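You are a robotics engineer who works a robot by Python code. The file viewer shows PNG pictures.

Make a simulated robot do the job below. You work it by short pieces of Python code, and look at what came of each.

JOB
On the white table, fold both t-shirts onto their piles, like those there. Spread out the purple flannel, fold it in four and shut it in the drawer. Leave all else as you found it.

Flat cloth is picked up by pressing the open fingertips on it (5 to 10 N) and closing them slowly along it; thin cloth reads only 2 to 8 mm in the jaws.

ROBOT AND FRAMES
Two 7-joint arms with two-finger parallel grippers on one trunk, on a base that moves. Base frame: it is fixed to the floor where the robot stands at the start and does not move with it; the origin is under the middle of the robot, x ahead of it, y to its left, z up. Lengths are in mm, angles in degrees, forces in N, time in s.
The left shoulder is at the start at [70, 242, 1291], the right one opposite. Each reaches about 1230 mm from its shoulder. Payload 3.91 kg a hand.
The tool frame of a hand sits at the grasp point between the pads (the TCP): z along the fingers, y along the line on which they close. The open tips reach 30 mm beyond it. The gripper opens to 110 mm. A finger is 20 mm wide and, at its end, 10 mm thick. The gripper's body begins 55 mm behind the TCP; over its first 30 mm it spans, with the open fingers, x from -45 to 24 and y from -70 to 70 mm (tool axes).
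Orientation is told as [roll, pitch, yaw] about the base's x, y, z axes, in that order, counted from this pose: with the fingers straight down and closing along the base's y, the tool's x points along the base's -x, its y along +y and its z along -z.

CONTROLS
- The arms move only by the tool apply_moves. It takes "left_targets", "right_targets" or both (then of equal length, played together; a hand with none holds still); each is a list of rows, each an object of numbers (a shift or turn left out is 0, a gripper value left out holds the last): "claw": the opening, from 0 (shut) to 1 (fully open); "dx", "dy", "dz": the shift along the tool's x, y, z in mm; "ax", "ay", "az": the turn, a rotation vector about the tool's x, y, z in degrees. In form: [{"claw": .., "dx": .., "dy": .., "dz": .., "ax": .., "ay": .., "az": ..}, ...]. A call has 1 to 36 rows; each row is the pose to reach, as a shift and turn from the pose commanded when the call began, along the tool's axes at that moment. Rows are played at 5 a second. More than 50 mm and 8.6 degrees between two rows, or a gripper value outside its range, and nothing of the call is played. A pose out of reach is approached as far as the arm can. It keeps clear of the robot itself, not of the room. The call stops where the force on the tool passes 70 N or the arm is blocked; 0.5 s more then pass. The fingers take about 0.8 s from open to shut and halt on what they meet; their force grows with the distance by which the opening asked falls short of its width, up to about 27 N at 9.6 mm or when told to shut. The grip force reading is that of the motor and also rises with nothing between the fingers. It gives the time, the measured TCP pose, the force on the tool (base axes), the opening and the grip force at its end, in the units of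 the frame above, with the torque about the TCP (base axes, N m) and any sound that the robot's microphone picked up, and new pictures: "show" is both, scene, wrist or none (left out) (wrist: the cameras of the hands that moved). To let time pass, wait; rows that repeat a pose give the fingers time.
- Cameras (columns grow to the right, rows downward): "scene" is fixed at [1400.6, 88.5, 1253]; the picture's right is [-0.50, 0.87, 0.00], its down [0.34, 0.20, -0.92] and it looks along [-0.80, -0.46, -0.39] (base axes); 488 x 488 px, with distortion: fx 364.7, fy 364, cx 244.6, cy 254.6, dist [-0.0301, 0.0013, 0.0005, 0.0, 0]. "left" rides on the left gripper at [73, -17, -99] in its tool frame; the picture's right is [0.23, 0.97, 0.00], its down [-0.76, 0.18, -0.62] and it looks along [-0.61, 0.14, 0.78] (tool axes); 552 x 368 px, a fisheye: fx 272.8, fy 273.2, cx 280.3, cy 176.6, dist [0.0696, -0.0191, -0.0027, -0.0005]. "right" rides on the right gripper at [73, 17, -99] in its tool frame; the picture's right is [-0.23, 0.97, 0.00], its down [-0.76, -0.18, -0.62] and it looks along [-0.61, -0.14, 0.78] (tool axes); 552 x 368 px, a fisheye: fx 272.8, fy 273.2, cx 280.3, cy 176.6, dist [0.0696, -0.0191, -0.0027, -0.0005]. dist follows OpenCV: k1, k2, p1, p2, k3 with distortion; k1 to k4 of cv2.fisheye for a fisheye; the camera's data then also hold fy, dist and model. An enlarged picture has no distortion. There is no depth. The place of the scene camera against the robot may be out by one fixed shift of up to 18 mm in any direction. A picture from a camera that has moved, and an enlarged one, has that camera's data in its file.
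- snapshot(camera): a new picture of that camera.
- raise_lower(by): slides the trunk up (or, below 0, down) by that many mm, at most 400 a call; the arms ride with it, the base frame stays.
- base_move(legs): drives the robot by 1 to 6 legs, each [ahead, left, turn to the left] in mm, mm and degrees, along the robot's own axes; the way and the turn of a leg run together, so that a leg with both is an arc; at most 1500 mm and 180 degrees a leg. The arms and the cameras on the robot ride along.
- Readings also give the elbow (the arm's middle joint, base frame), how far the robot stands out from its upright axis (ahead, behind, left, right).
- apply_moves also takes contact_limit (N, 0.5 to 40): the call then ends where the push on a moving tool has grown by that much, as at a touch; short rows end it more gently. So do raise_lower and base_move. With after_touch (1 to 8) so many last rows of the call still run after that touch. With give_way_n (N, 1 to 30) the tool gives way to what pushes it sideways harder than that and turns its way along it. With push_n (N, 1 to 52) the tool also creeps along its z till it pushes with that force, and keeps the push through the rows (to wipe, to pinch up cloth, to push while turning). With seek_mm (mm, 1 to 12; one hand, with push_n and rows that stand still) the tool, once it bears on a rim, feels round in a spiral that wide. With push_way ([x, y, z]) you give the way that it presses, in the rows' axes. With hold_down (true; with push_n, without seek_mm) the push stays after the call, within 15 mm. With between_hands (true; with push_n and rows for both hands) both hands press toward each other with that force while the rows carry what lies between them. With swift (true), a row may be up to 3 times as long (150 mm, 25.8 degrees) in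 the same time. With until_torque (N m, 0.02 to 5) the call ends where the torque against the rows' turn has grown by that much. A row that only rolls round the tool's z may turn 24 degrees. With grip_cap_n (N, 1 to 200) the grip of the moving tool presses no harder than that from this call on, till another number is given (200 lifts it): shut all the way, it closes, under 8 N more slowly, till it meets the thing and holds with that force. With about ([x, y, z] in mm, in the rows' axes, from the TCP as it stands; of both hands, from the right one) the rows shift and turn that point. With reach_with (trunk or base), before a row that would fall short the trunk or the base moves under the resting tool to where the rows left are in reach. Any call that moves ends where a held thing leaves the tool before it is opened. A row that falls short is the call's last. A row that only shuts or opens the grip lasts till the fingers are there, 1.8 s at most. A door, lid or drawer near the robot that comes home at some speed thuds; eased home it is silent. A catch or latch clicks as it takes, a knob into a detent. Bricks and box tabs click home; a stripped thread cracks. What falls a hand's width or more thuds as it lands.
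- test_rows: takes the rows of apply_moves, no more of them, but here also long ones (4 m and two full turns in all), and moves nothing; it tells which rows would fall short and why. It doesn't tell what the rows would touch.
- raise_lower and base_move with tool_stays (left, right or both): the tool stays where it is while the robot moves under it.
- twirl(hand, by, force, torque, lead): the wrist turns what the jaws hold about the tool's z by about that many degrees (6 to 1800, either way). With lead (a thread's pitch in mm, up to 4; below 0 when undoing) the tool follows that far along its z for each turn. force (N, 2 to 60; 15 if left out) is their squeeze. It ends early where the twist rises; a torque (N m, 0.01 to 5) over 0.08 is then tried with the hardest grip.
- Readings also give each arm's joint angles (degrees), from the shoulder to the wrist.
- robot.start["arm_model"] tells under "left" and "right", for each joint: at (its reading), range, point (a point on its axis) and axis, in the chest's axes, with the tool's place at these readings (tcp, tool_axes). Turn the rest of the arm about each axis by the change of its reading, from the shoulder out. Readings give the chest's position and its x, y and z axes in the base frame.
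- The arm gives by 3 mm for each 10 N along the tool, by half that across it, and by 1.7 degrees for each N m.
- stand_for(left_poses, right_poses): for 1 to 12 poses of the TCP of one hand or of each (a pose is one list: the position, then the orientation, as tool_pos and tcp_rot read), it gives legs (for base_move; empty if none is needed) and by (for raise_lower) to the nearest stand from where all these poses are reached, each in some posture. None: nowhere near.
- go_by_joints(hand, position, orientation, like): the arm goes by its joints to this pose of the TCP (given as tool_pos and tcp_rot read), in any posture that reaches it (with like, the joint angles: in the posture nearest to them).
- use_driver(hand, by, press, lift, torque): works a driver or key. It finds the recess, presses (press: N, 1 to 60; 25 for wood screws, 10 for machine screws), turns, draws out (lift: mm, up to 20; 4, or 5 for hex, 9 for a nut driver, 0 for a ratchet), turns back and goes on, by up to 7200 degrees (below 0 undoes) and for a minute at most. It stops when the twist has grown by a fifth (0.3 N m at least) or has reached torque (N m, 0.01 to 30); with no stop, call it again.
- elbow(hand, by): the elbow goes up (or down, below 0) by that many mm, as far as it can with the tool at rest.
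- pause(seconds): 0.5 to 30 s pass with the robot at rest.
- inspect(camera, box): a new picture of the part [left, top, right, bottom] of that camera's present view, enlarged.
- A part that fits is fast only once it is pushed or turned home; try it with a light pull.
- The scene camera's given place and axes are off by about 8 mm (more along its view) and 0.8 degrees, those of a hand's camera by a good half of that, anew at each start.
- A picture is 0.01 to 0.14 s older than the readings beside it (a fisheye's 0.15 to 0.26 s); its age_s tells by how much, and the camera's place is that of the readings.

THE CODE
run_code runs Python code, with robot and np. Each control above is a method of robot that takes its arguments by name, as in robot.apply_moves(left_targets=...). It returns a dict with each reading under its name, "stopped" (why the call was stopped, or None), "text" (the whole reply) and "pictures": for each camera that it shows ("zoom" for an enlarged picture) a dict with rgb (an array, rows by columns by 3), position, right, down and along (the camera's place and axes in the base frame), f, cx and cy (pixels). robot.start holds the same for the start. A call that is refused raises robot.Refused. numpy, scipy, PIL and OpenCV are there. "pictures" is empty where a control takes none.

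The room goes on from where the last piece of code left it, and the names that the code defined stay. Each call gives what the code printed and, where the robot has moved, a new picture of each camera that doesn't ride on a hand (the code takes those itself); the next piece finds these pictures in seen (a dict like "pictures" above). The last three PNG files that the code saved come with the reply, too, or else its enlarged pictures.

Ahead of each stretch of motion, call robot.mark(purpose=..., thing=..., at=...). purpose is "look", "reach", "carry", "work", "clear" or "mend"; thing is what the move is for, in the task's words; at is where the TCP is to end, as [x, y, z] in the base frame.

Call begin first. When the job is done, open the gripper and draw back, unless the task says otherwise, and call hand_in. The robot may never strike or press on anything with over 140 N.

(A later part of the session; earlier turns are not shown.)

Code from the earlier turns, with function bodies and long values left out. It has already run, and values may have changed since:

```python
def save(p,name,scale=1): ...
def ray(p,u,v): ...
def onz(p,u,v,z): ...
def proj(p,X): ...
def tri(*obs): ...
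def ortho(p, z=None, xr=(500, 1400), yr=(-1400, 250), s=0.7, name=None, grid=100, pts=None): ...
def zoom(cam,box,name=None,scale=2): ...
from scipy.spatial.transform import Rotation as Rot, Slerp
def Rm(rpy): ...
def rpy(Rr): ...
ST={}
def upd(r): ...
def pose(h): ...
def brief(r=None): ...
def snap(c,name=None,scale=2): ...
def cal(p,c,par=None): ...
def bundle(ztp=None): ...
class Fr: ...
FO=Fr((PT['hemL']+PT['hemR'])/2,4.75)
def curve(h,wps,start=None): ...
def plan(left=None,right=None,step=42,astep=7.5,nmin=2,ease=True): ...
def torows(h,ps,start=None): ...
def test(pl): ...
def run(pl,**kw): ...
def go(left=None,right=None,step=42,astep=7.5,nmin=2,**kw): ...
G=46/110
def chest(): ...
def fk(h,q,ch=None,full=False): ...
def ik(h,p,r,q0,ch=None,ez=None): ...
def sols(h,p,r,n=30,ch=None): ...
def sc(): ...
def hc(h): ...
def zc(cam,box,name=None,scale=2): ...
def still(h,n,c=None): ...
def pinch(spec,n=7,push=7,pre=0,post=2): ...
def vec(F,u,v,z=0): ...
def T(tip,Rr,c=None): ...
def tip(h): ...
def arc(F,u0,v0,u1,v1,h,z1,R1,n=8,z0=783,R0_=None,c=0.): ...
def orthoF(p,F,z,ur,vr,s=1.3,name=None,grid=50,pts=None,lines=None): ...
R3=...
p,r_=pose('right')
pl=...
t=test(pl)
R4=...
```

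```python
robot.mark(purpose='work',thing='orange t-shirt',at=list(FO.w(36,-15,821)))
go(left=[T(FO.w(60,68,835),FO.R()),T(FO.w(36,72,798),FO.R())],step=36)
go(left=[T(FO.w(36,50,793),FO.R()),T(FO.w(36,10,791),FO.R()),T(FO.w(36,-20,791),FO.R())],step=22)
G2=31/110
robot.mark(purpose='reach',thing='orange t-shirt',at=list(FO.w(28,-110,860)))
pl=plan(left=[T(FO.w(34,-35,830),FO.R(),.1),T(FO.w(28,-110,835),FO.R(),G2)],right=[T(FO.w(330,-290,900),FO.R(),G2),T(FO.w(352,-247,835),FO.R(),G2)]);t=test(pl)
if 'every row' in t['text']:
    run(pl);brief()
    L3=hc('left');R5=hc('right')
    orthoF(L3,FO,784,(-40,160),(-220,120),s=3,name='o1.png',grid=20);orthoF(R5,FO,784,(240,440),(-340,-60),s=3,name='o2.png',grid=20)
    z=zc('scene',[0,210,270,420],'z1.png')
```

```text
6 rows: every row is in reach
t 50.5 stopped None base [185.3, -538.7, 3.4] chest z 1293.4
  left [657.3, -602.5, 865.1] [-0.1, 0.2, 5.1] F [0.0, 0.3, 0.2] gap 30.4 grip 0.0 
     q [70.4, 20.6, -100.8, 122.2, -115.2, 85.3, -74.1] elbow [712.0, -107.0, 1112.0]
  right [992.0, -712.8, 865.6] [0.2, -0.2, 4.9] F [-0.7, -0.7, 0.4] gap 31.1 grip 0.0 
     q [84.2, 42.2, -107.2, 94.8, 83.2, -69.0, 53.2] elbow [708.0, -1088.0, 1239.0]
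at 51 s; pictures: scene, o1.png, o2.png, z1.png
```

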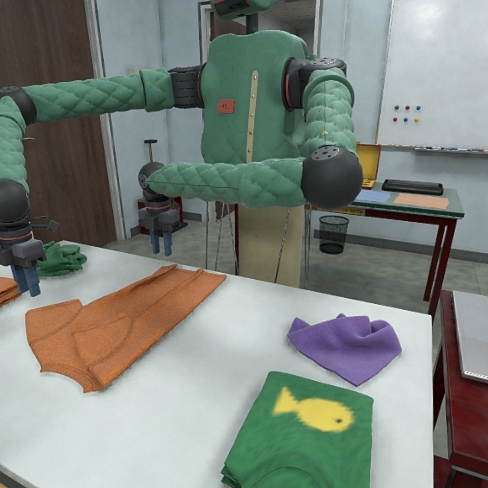

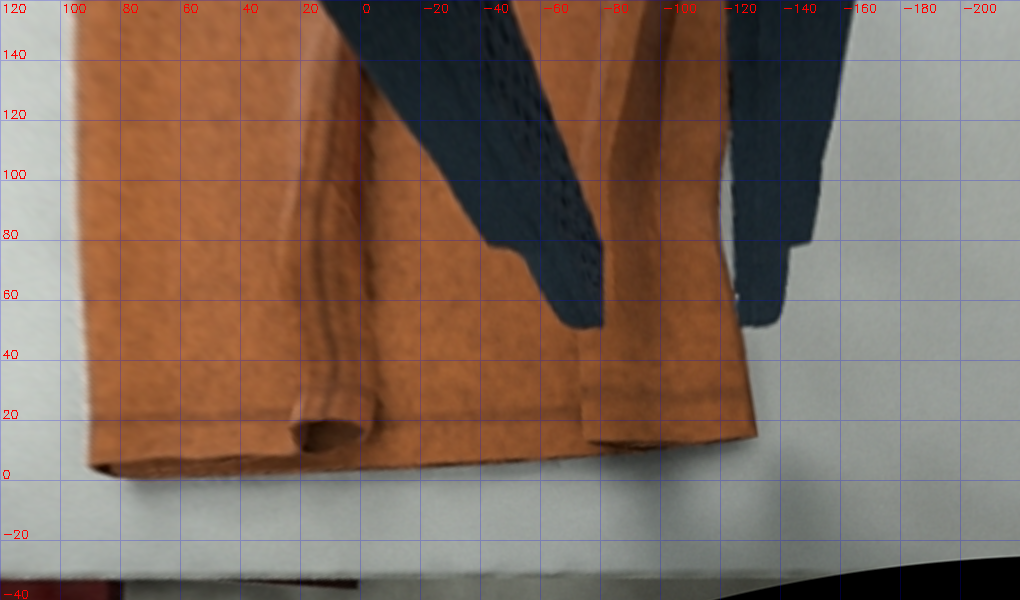

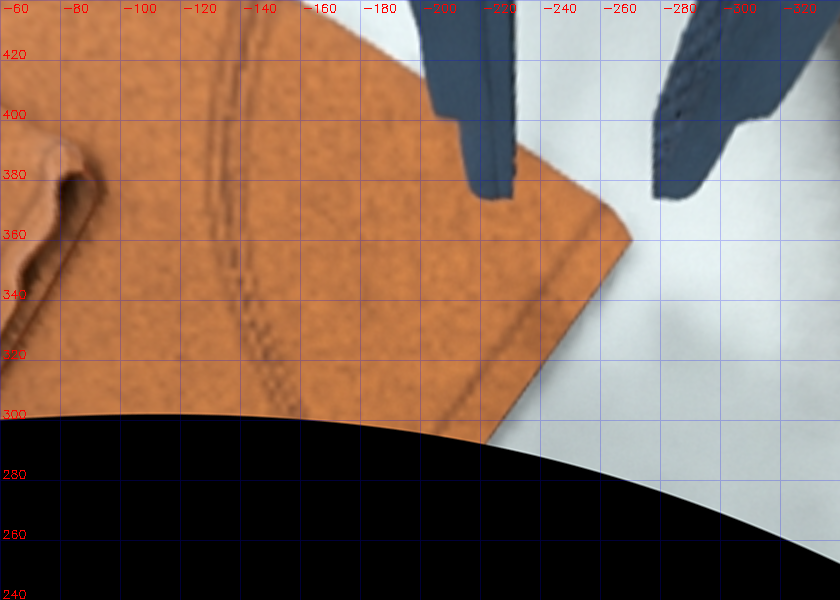

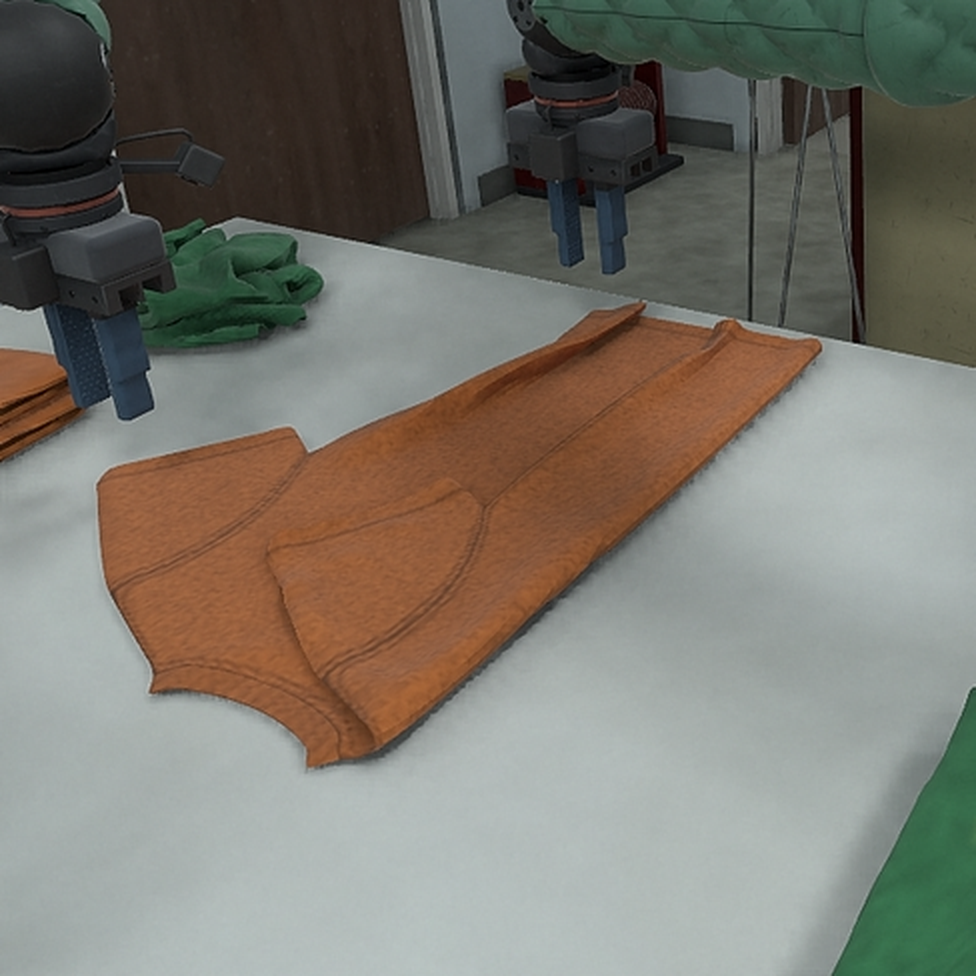

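```python
robot.mark(purpose='reach',thing='orange t-shirt',at=list(FO.w(44,-118,813)))
pl=plan(left=[T(FO.w(42,-118,806),FO.R(90),G2),T(FO.w(44,-118,789),FO.R(90),G2)],right=[T(FO.w(354,-245,806),FO.R(),G2),T(FO.w(354,-245,789),FO.R(),G2)],step=20);t=test(pl)
if 'every row' in t['text']:
    run(pl)
    run({'left':still('left',6),'right':still('right',6)},push_n=7); brief()
    robot.mark(purpose='work',thing='orange t-shirt',at=list(FO.w(50,-118,812)))
    pinch({'left':vec(FO,6,0),'right':vec(FO,0,0)},n=5,post=4); brief()
    snap('left','l.png');snap('right','r.png')
```

```text
13 rows: every row is in reach
t 54.9 stopped None base [185.3, -538.7, 3.4] chest z 1292.4
  left [672.4, -608.8, 812.4] [0.1, 0.2, 94.5] F [-0.6, 0.0, 7.1] gap 30.4 grip 0.0 
     q [55.2, 21.1, -90.2, 117.2, -124.9, 93.0, 6.0] elbow [651.0, -107.0, 996.0]
  right [992.4, -709.8, 812.4] [0.0, -0.3, 4.6] F [-0.8, -0.5, 7.7] gap 31.1 grip 0.0 
     q [81.1, 40.3, -108.5, 91.7, 81.3, -65.8, 53.4] elbow [714.0, -1074.0, 1212.0]
t 56.9 stopped None base [185.3, -538.7, 3.4] chest z 1292.2
  left [678.0, -608.5, 812.3] [0.3, 0.2, 94.3] F [-1.5, -0.4, 7.7] gap 3.8 grip 27.1 
     q [55.4, 21.2, -90.0, 116.6, -124.4, 92.8, 5.2] elbow [652.0, -107.0, 998.0]
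  right [992.6, -709.5, 812.5] [-0.2, -0.1, 4.7] F [-0.5, -1.2, 6.8] gap 3.1 grip 20.1 
     q [81.1, 40.2, -108.5, 91.6, 81.4, -66.1, 53.3] elbow [715.0, -1073.0, 1212.0]
at 57 s; pictures: scene, l.png, r.png
```

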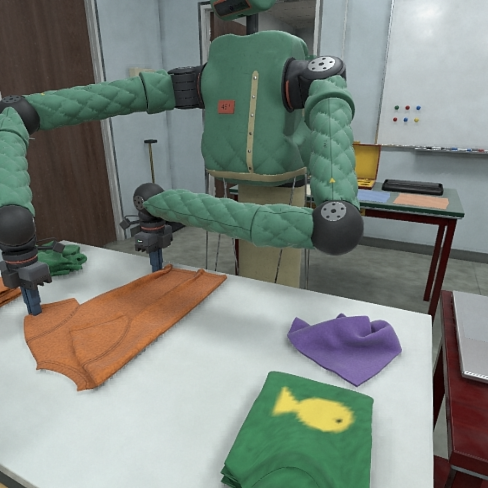

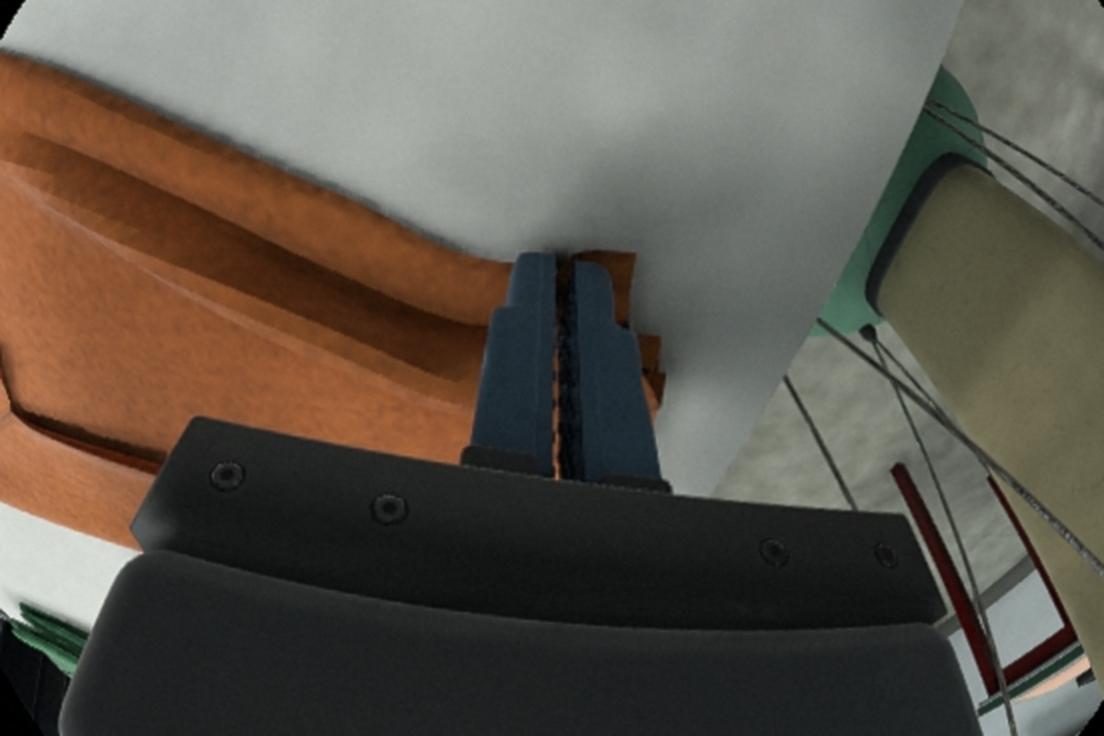

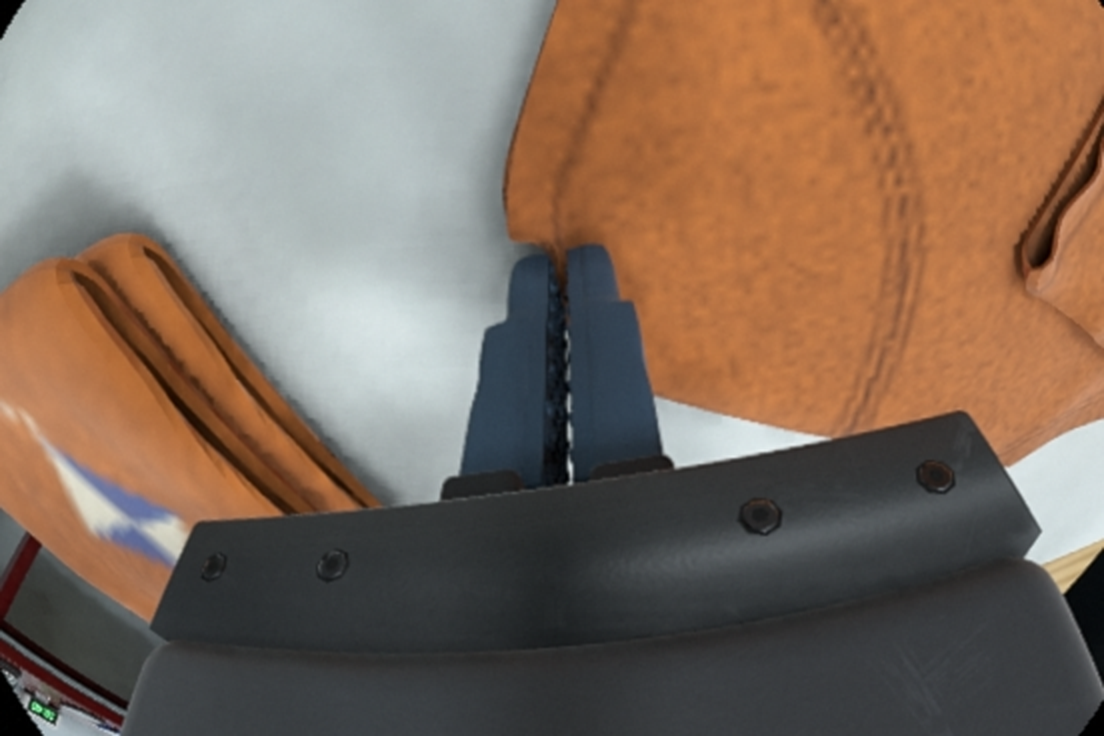

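```python
robot.mark(purpose='mend',thing='orange t-shirt',at=list(FO.w(38,-166,830)))
go(left=[T(FO.w(46,-135,797),FO.R(90),0),T(FO.w(38,-166,800),FO.R(90),0)],right=[T(FO.w(362,-246,795),FO.R(),0),T(FO.w(374,-248,798),FO.R(),0)],step=14)
brief()
z=zc('scene',[0,210,270,420],'z1.png'); orthoF(z,FO,785,(-60,560),(-330,250),name='o1.png'); snap('left','l.png');
```

```text
t 58.2 stopped None base [185.3, -538.7, 3.4] chest z 1292.2
  left [672.1, -657.1, 827.2] [-0.2, -0.1, 94.7] F [0.6, 0.4, 0.3] gap 3.8 grip 26.7 
     q [56.0, 15.6, -89.8, 114.6, -124.1, 95.2, 8.5] elbow [669.0, -157.0, 994.0]
  right [1012.1, -711.6, 824.7] [-0.2, 0.0, 4.7] F [-0.9, -0.2, 0.2] gap 3.1 grip 20.1 
     q [81.5, 39.6, -107.4, 89.4, 82.7, -67.3, 51.2] elbow [718.0, -1068.0, 1216.0]
at 58 s; pictures: scene, z1.png, o1.png, l.png
```

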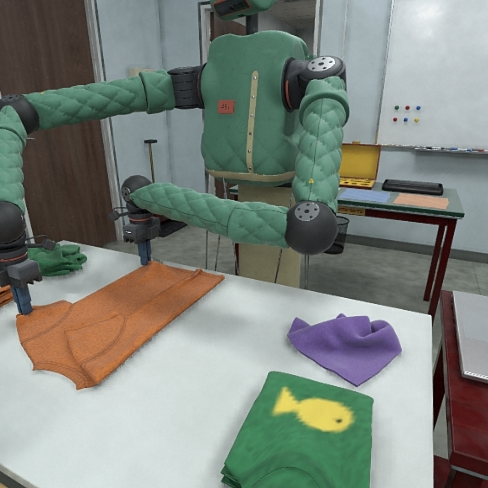

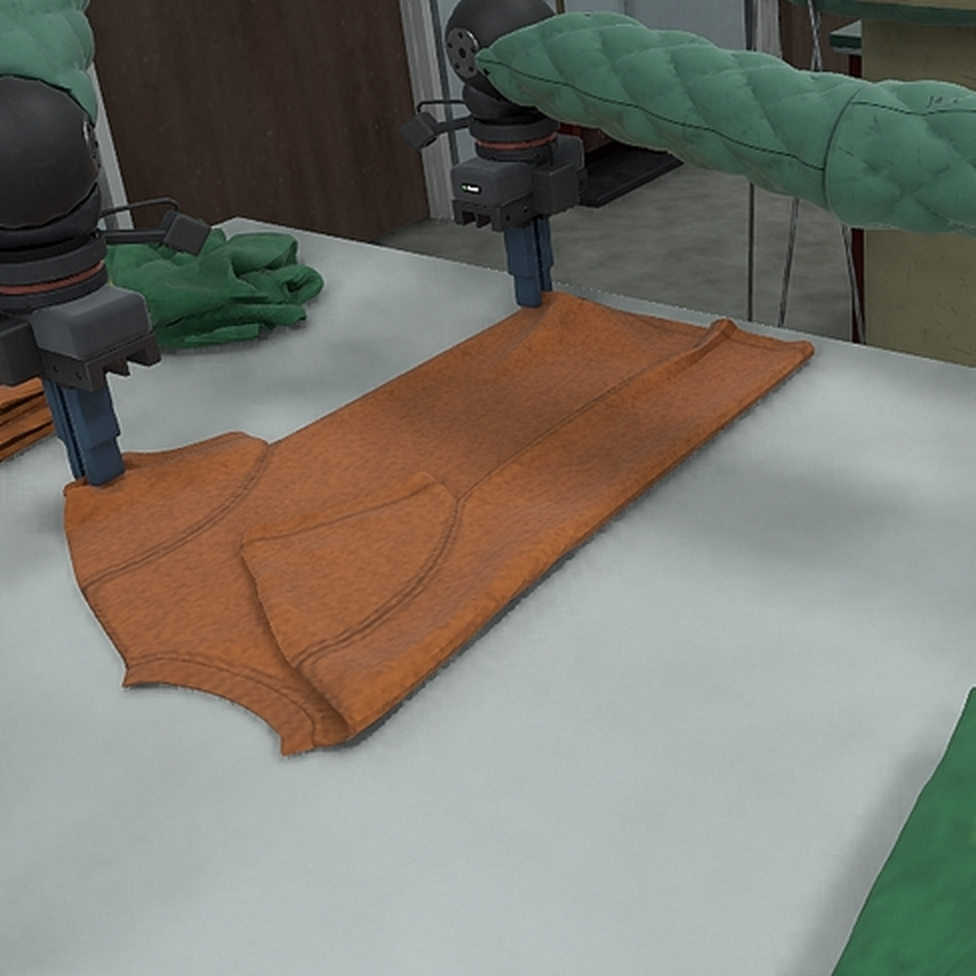

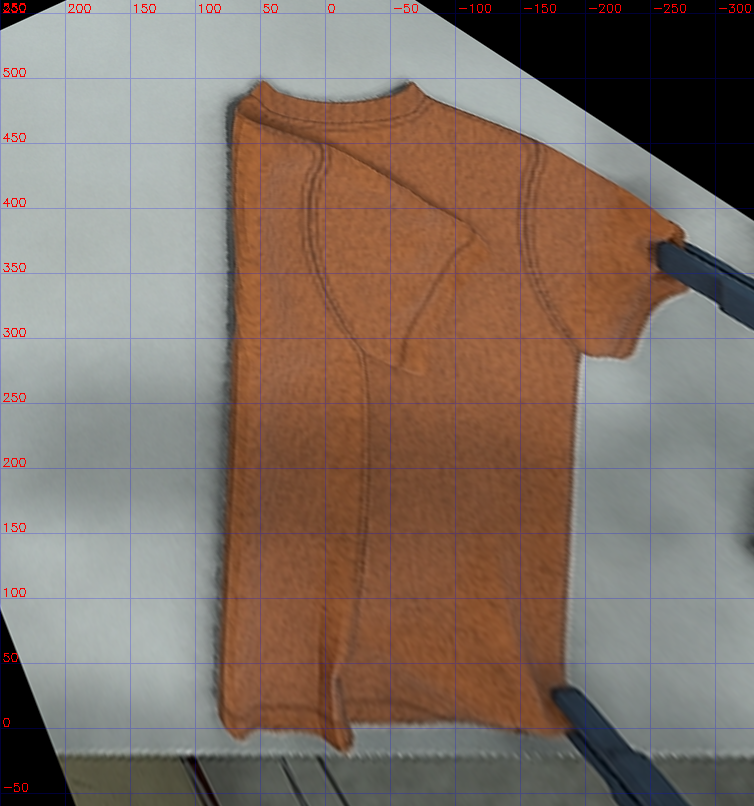

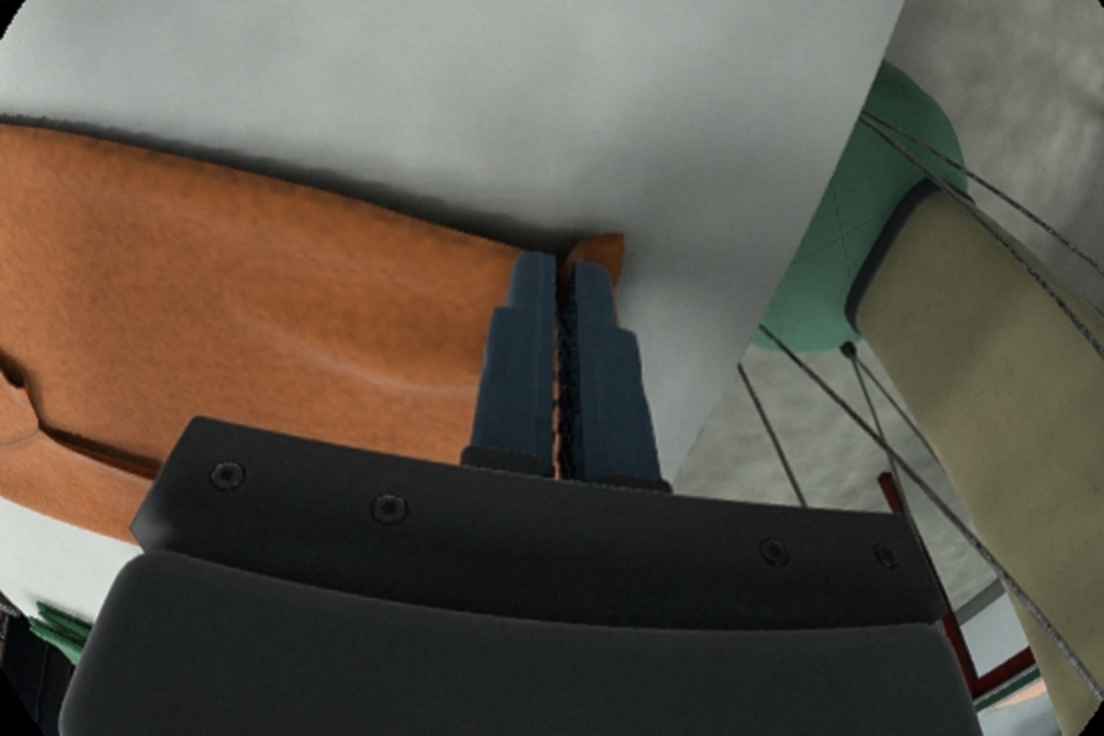

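```python
orthoF(R4,FO,818,(250,620),(-620,-250),s=2,name='o2.png',grid=20)
wl=arc(FO,38,-166,36,-22,42,797,FO.R(90,tu=-58),z0=798,R0_=FO.R(90)); wr=arc(FO,374,-248,372,44,98,803,FO.R(tu=-42),z0=796)
pl=plan(left=wl,right=wr,step=26); t=test(pl)
if 'every row' in t['text']:
    robot.mark(purpose='work',thing='orange t-shirt',at=list(wr[-1][0]))
    run(pl); brief()
    z=zc('scene',[10,220,270,420],'z1.png'); orthoF(z,FO,785,(-60,560),(-330,250),name='o1.png')
```

```text
15 rows: every row is in reach
t 62.4 stopped None base [185.3, -538.7, 3.4] chest z 1293.9
  left [653.6, -486.8, 812.7] [-0.1, 58.4, 95.1] F [0.8, -0.2, 1.3] gap 3.8 grip 27.0 
     q [37.3, 51.9, -79.7, 124.5, -105.2, 27.7, -34.8] elbow [436.0, 122.0, 1009.1]
  right [985.7, -400.3, 826.1] [-42.0, -0.1, 4.5] F [0.7, -0.4, 0.5] gap 3.1 grip 19.2 
     q [82.7, -3.6, -119.0, 63.5, 80.4, -100.3, 69.3] elbow [793.0, -679.0, 1207.0]
at 63 s; pictures: scene, o2.png, z1.png, o1.png
```

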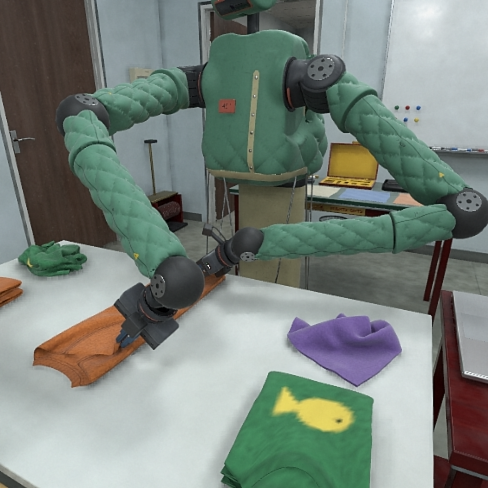

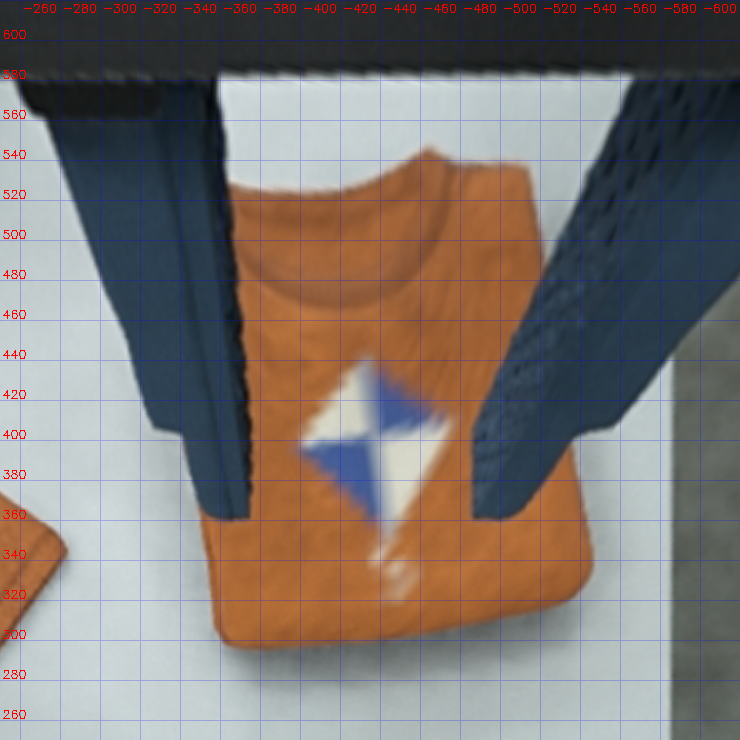

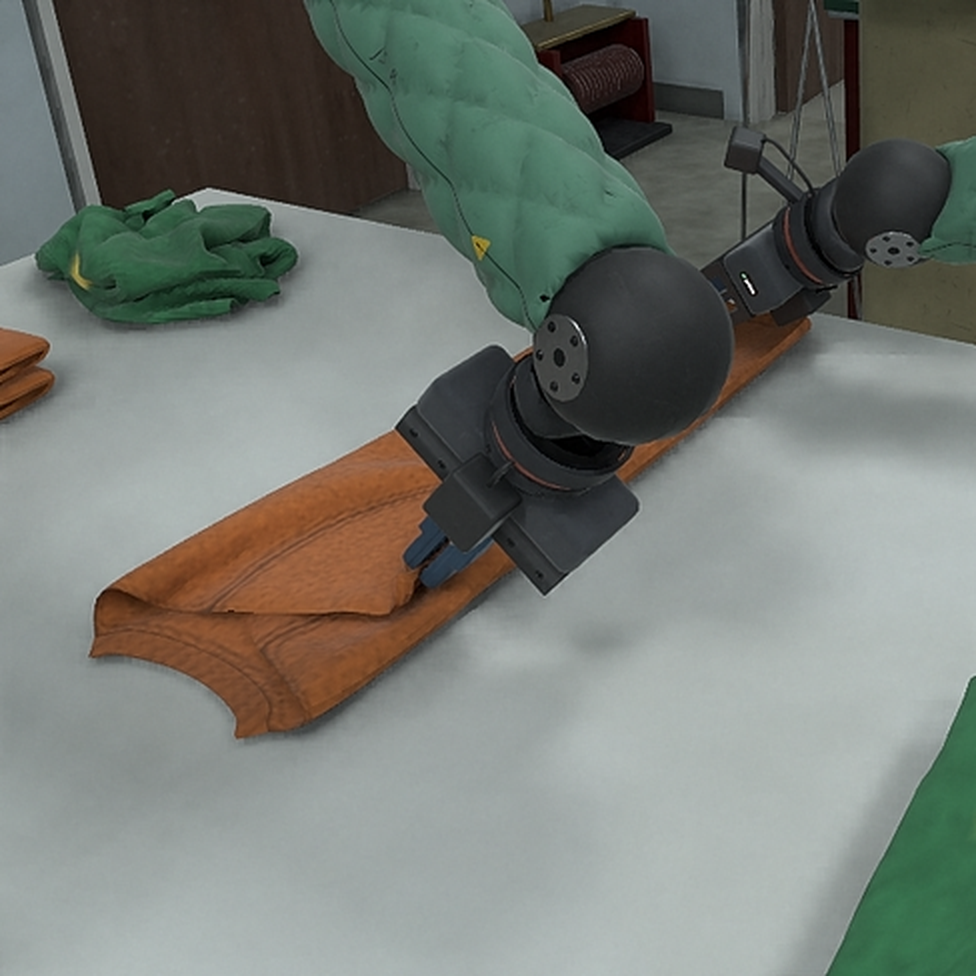

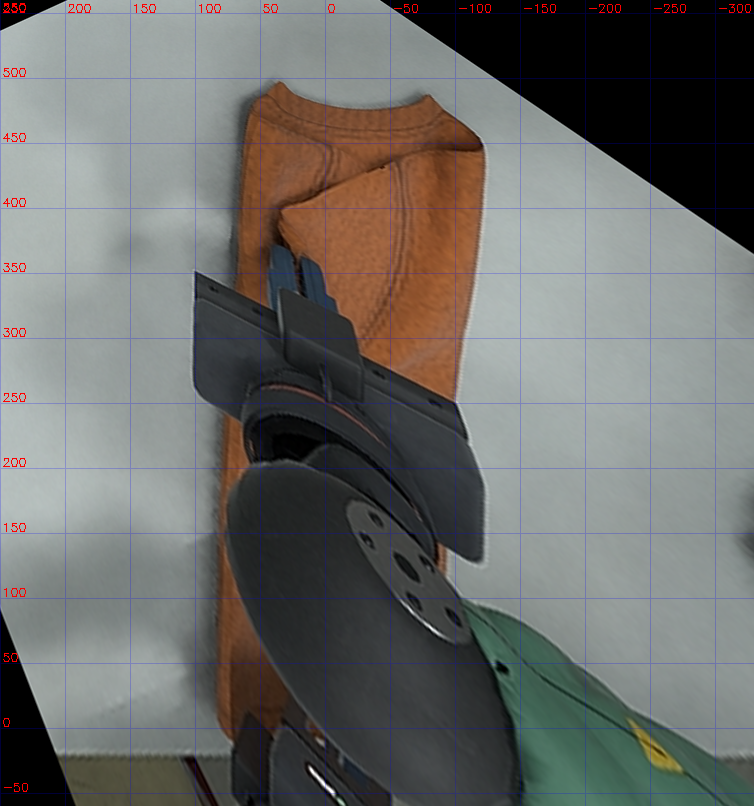

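```python
Rl=FO.R(90,tu=-58);Rr=FO.R(tu=-42)
robot.mark(purpose='clear',thing='orange t-shirt',at=list(FO.w(40,70,960)))
run({'left':[T(FO.w(36,-21,798),Rl,.22)]*3,'right':[T(FO.w(372,45,804),Rr,.18)]*3})
wl=[T(FO.w(36,0,806),Rl,.25),T(FO.w(36,25,840),FO.R(90,tu=-42),.3),T(FO.w(40,95,930),FO.R(90),G)]
wr=[T(FO.w(372,66,808),Rr,.22),T(FO.w(370,80,845),FO.R(tu=-30),.25),T(FO.w(300,-90,940),FO.R(20),.25)]
pl=plan(left=wl,right=wr,step=32); t=test(pl)
if 'every row' in t['text']:
    run(pl); brief()
    z=zc('scene',[10,220,270,420],'z1.png'); orthoF(z,FO,788,(-60,560),(-330,250),name='o1.png'); L4=cal(snap('left','l.png'),'left')
```

```text
14 rows: every row is in reach
t 67.2 stopped None base [185.3, -538.7, 3.4] chest z 1291.8
  left [650.8, -398.3, 960.5] [-0.4, -0.5, 94.9] F [0.0, 0.2, 0.0] gap 45.5 grip 0.0 
     q [64.2, 46.4, -82.9, 138.0, -111.3, 95.6, 0.8] elbow [575.0, 94.0, 1121.0]
  right [925.4, -560.4, 970.6] [0.1, -0.1, 24.7] F [-0.3, -0.2, 0.2] gap 28.0 grip 0.1 
     q [89.0, 33.9, -102.6, 104.0, 85.7, -77.2, 49.6] elbow [752.0, -1020.0, 1275.0]
at 67 s; pictures: scene, z1.png, o1.png, l.png
```

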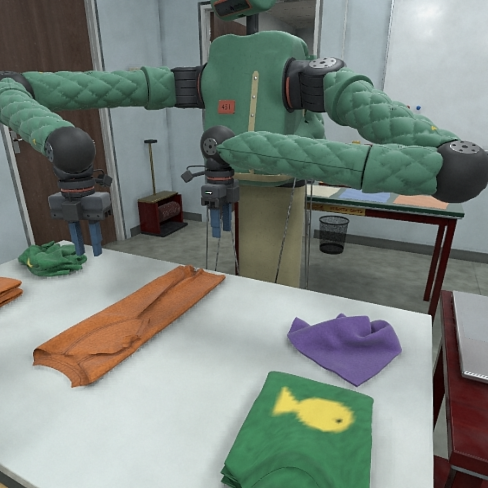

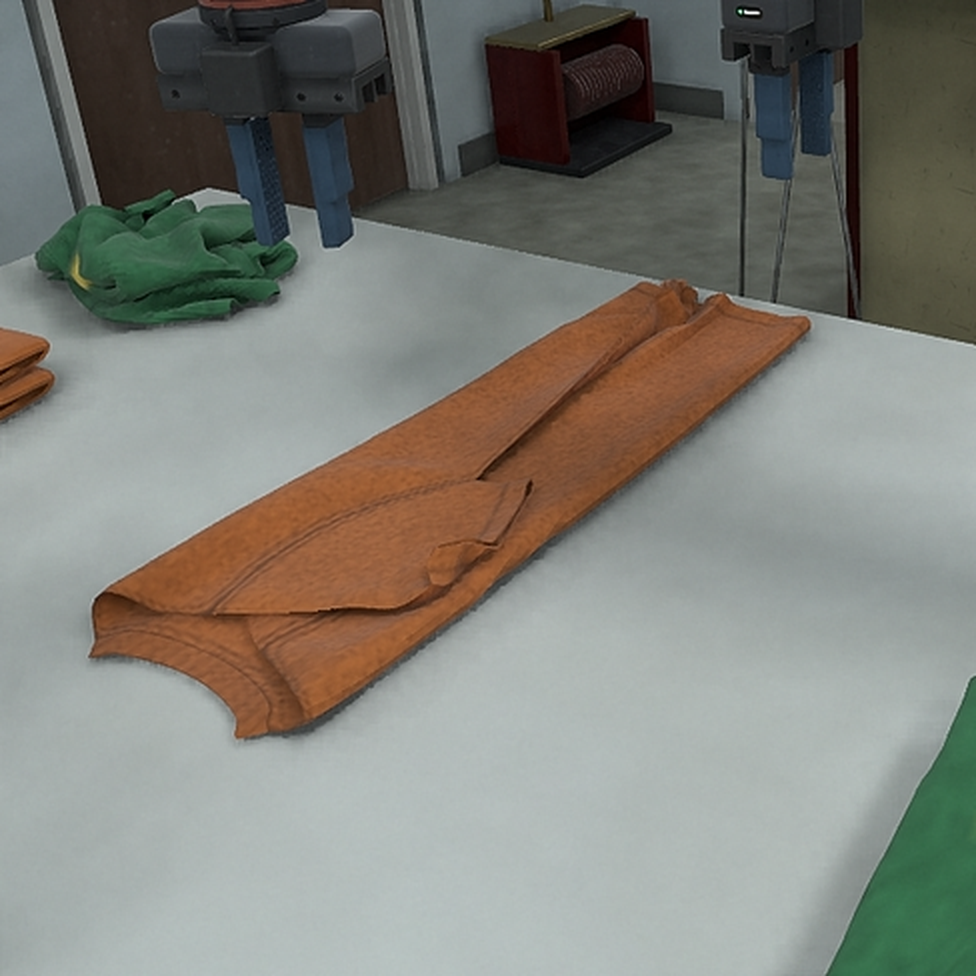

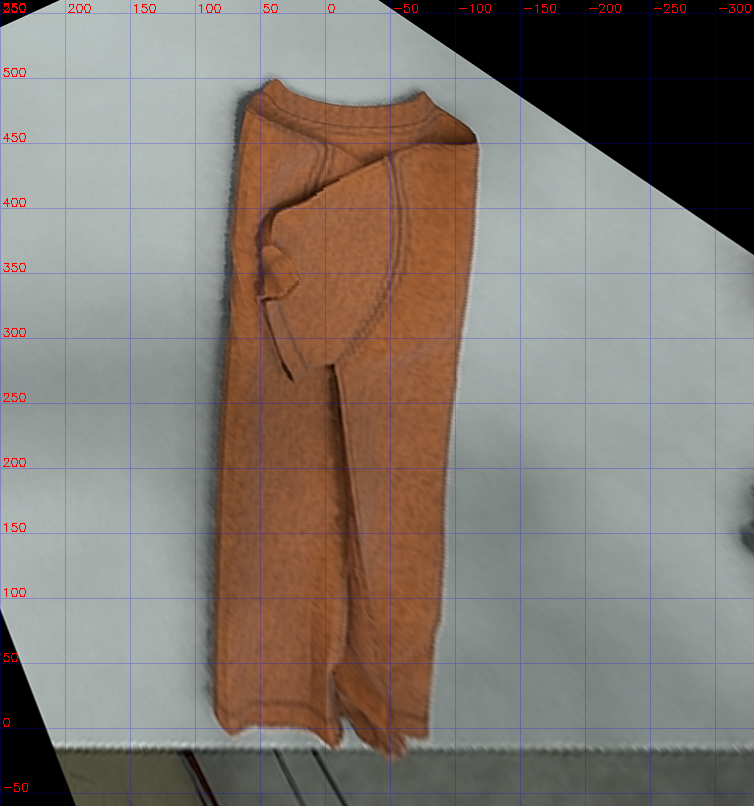

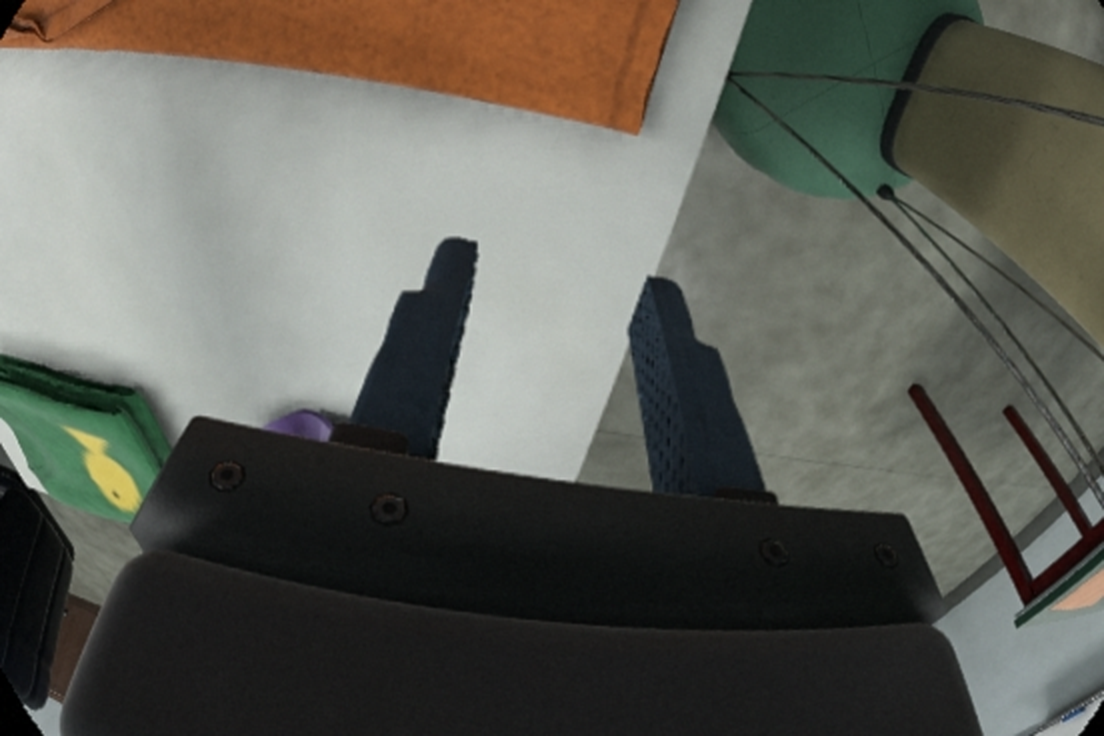

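```python
G3=33/110
RL=FO.R(90,tu=-13);RR=FO.R(90,tu=5)
robot.mark(purpose='reach',thing='orange t-shirt',at=list(FO.w(455,50,865)))
wl=[T(FO.w(260,110,900),FO.R(90,tu=-6),G3),T(FO.w(455,52,835),RL,G3)]
wr=[T(FO.w(380,-110,900),FO.R(55),G3),T(FO.w(445,-95,835),RR,G3)]
pl=plan(left=wl,right=wr); t=test(pl)
def harc(F,a,b,h,R0_,R1,n=10,c=0.,lin=.6):
    sl=Slerp([0,1],Rot.from_matrix([R0_,R1])); out=[]; a=np.array(a,float);b=np.array(b,float)
    for i in range(1,n+1):
        s=i/n; th=np.pi*s; k=.5*(1-np.cos(th))*(1-lin)+lin*s; q=a+(b-a)*k
        out.append(T(F.w(q[0],q[1],q[2]+h*np.sin(th)),sl(s).as_matrix(),c))
    return out
fl=harc(FO,(455,50,786),(27,72,806),140,RL,FO.R(90,tu=-13,tv=-48)); fr=harc(FO,(445,-93,786),(36,-70,806),135,RR,FO.R(90,tu=5,tv=-48))
test(plan(left=wl+fl,right=wr+fr))
if 'every row' in t['text']:
    run(pl); brief()
    L5=hc('left');R6=hc('right')
    orthoF(L5,FO,788,(360,540),(-160,140),s=3,name='o1.png',grid=20);orthoF(R6,FO,792,(360,540),(-160,140),s=3,name='o2.png',grid=20)
    z=zc('scene',[0,250,200,420],'z1.png')
```

```text
11 rows: every row is in reach
27 rows: left hand would fall short: row 24, 25, 26, 27 (row 24: joint 5 at its end (1 is at the shoulder); short by 19.0 mm and 2.0 degrees; another posture of the arm reaches the last pose; with reach_with the robot looks for a place from which the rows are in reach)
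t 70.4 stopped None base [185.3, -538.7, 3.4] chest z 1293.0
  left [1067.8, -399.0, 862.6] [0.1, 12.8, 94.6] F [0.0, 0.1, 0.1] gap 32.5 grip 0.1 
     q [65.5, 28.4, -76.6, 77.3, -102.5, 76.9, -43.3] elbow [674.0, -41.0, 1096.0]
  right [1070.8, -555.0, 863.8] [0.3, -4.9, 94.5] F [-1.0, -0.4, 0.1] gap 33.9 grip 0.0 
     q [81.3, 25.7, -102.3, 77.2, 88.9, -68.9, -39.0] elbow [774.0, -949.0, 1208.0]
at 70 s; pictures: scene, o1.png, o2.png, z1.png
```

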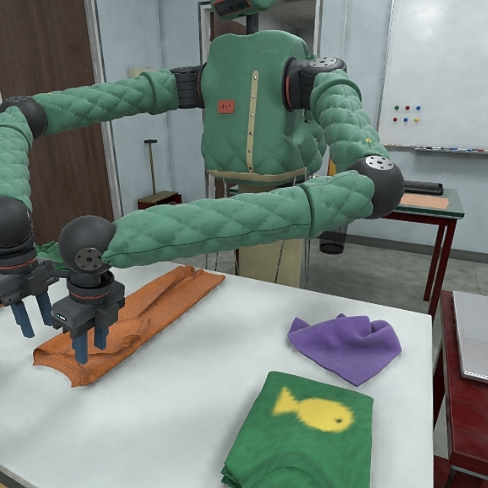

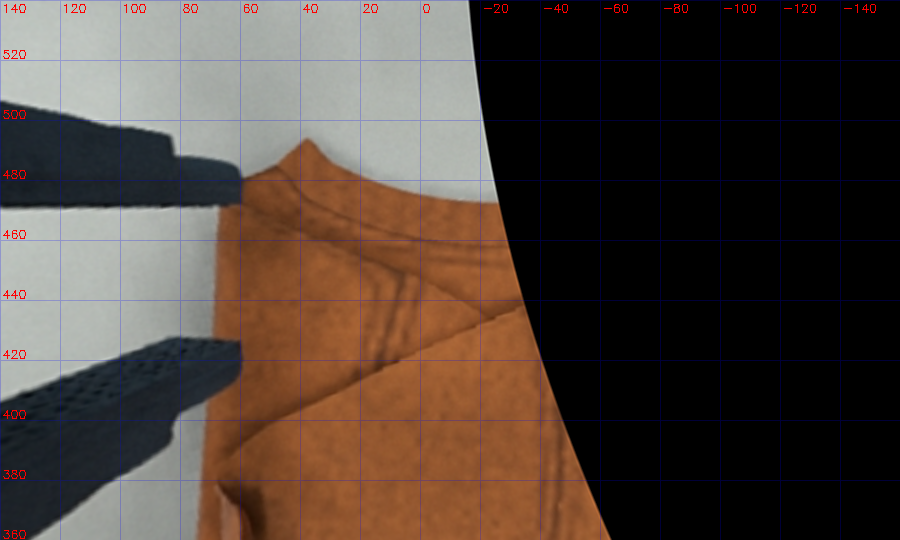

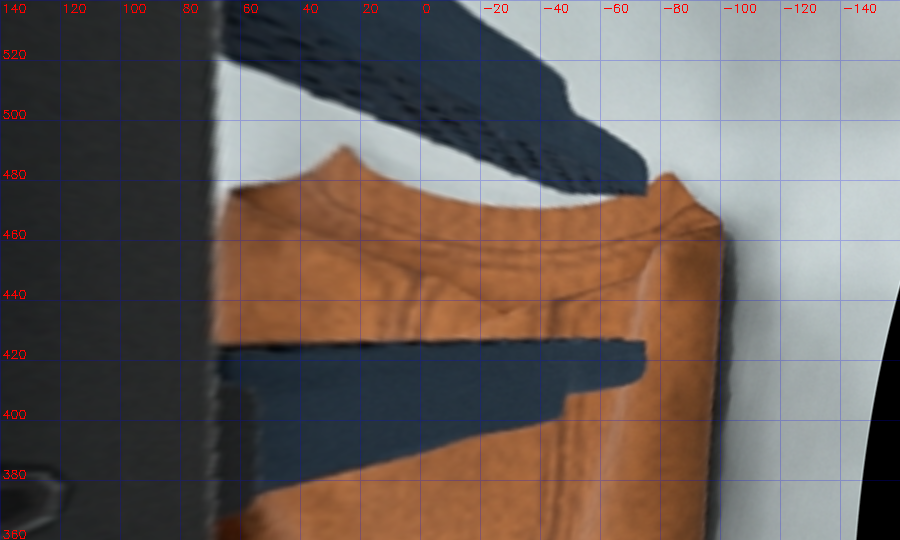

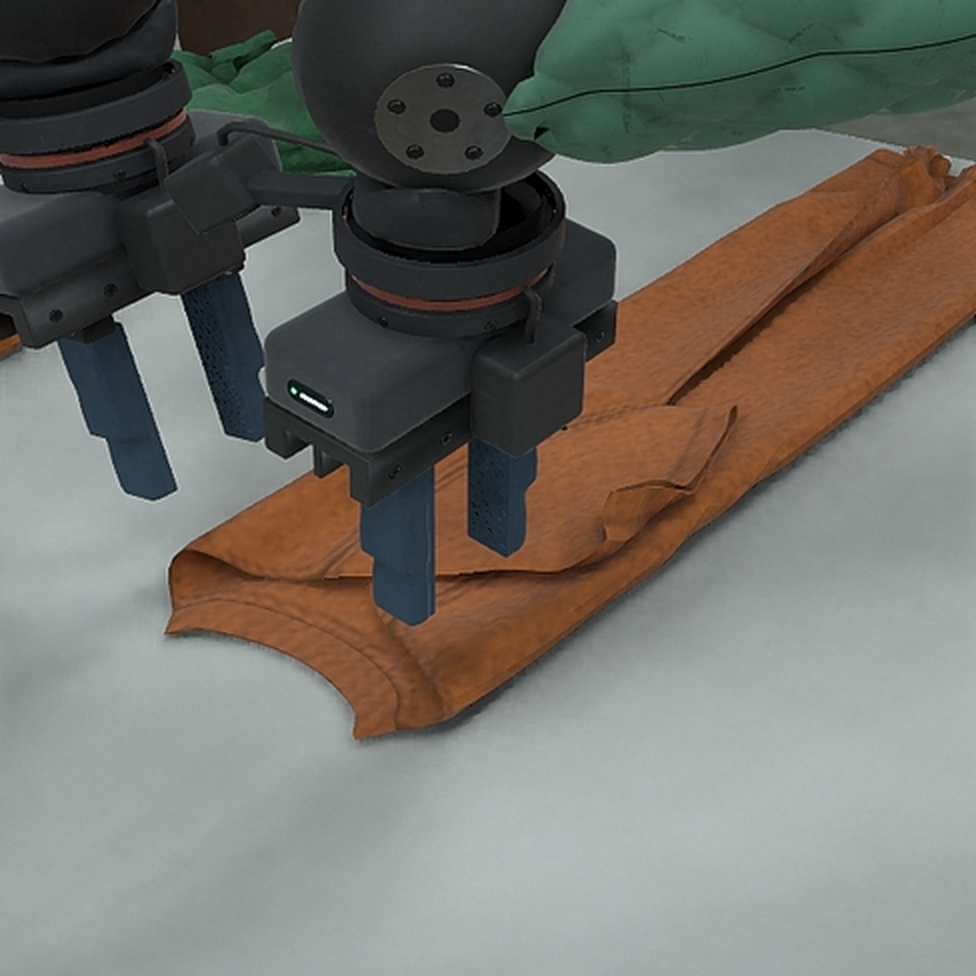

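```python
for tv in (-25,-35,-42):
    fl=harc(FO,(458,54,786),(27,72,806),140,RL,FO.R(90,tu=-13,tv=tv)); fr=harc(FO,(448,-90,786),(36,-70,806),135,RR,FO.R(90,tu=5,tv=tv))
    print(tv,end=' ');test(plan(left=[T(FO.w(458,54,783),RL)]+fl,right=[T(FO.w(448,-90,783),RR)]+fr))
w=T(FO.w(27,72,806),FO.R(90,tu=-13,tv=-48))
for ez in(950,1050,1150,1250,1350):
    q,e=ik('left',w[0],w[1],ST['left_joint angles'],ez=ez);print(ez,q.round(),round(e,1),fk('left',q,full=True)[2][3].round())
w=T(FO.w(36,-70,806),FO.R(90,tu=5,tv=-48))
for ez in(950,1050,1150,1250,1350):
    q,e=ik('right',w[0],w[1],ST['right_joint angles'],ez=ez);print(ez,q.round(),round(e,1),fk('right',q,full=True)[2][3].round())
```

```text
-25 16 rows: every row is in reach
-35 16 rows: left hand would fall short: row 15, 16 (row 15: joint 5 at its end (1 is at the shoulder); short by 22.0 mm and 2.0 degrees; another posture of the arm reaches the last pose; with reach_with the robot looks for a place from which the rows are in reach)
-42 16 rows: left hand would fall short: row 14, 15, 16 (row 14: joint 5 at its end (1 is at the shoulder); short by 20.0 mm and 2.0 degrees; another posture of the arm reaches the last pose; with reach_with the robot looks for a place from which the rows are in reach)
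950 [ -35.  -22.   -1.  139. -163.   61. -120.] 38.7 [  -2. -511.  859.]
1050 [  93.   13. -146.  140. -163.   89.   58.] 68.3 [ 764. -155. 1291.]
1150 [  93.   13. -146.  140. -163.   89.   58.] 68.3 [ 764. -155. 1292.]
1250 [  94.   13. -146.  140. -163.   89.   58.] 68.3 [ 764. -155. 1292.]
1350 [  94.   13. -146.  140. -163.   89.   58.] 68.3 [ 764. -155. 1293.]
950 [ 37.  42. -91. 137. -12. -90.  -1.] 0.0 [  545. -1093.   950.]
1050 [  59.   38. -115.  137.   -6.  -93.   18.] 0.0 [  664. -1057.  1050.]
1150 [  76.   29. -132.  137.    0.  -94.   36.] 0.0 [ 750. -981. 1150.]
1250 [  89.   15. -146.  137.    7.  -92.   55.] 0.0 [ 803. -861. 1249.]
1350 [  89.   15. -146.  137.    7.  -92.   55.] 0.4 [ 803. -860. 1250.]
at 70 s; pictures: scene
```

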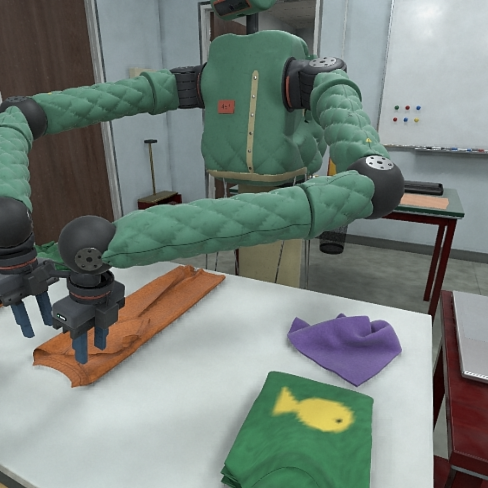

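```python
robot.mark(purpose='reach',thing='orange t-shirt',at=list(FO.w(458,54,813)))
go(left=[T(FO.w(459,54,793),RL,G3)],right=[T(FO.w(449,-90,794),RR,G3)],step=18)
run({'left':still('left',6),'right':still('right',6)},push_n=7); brief()
robot.mark(purpose='work',thing='orange t-shirt',at=list(FO.w(453,54,813)))
pinch({'left':vec(FO,-9,0),'right':vec(FO,-9,0)},n=5,post=4); brief()
snap('left','l.png');snap('right','r.png');z=zc('scene',[0,280,140,420],'z1.png')
```

```text
t 73.4 stopped None base [185.3, -538.7, 3.4] chest z 1293.1
  left [1072.2, -398.4, 814.7] [0.4, 13.3, 95.0] F [-0.5, 0.8, 7.1] gap 32.5 grip 0.1 
     q [63.3, 26.9, -77.2, 73.3, -103.2, 73.9, -45.5] elbow [671.0, -54.0, 1075.0]
  right [1074.6, -548.8, 814.7] [0.2, -5.0, 95.0] F [-0.9, -0.6, 5.2] gap 32.9 grip 0.2 
     q [77.8, 23.7, -102.1, 73.2, 87.2, -66.8, -41.0] elbow [774.0, -931.0, 1177.0]
t 75.4 stopped None base [185.3, -538.7, 3.4] chest z 1293.0
  left [1063.2, -399.8, 814.4] [-0.2, 13.3, 94.9] F [1.6, 0.4, 7.0] gap 7.3 grip 2.9 
     q [62.9, 27.7, -77.4, 75.3, -103.9, 73.5, -44.3] elbow [667.0, -47.0, 1074.0]
  right [1066.0, -549.3, 814.5] [-0.2, -5.2, 95.1] F [0.8, -1.1, 6.8] gap 2.4 grip 17.6 
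     q [77.7, 24.5, -102.1, 75.0, 86.3, -66.4, -39.8] elbow [772.0, -938.0, 1177.0]
at 75 s; pictures: scene, l.png, r.png, z1.png
```

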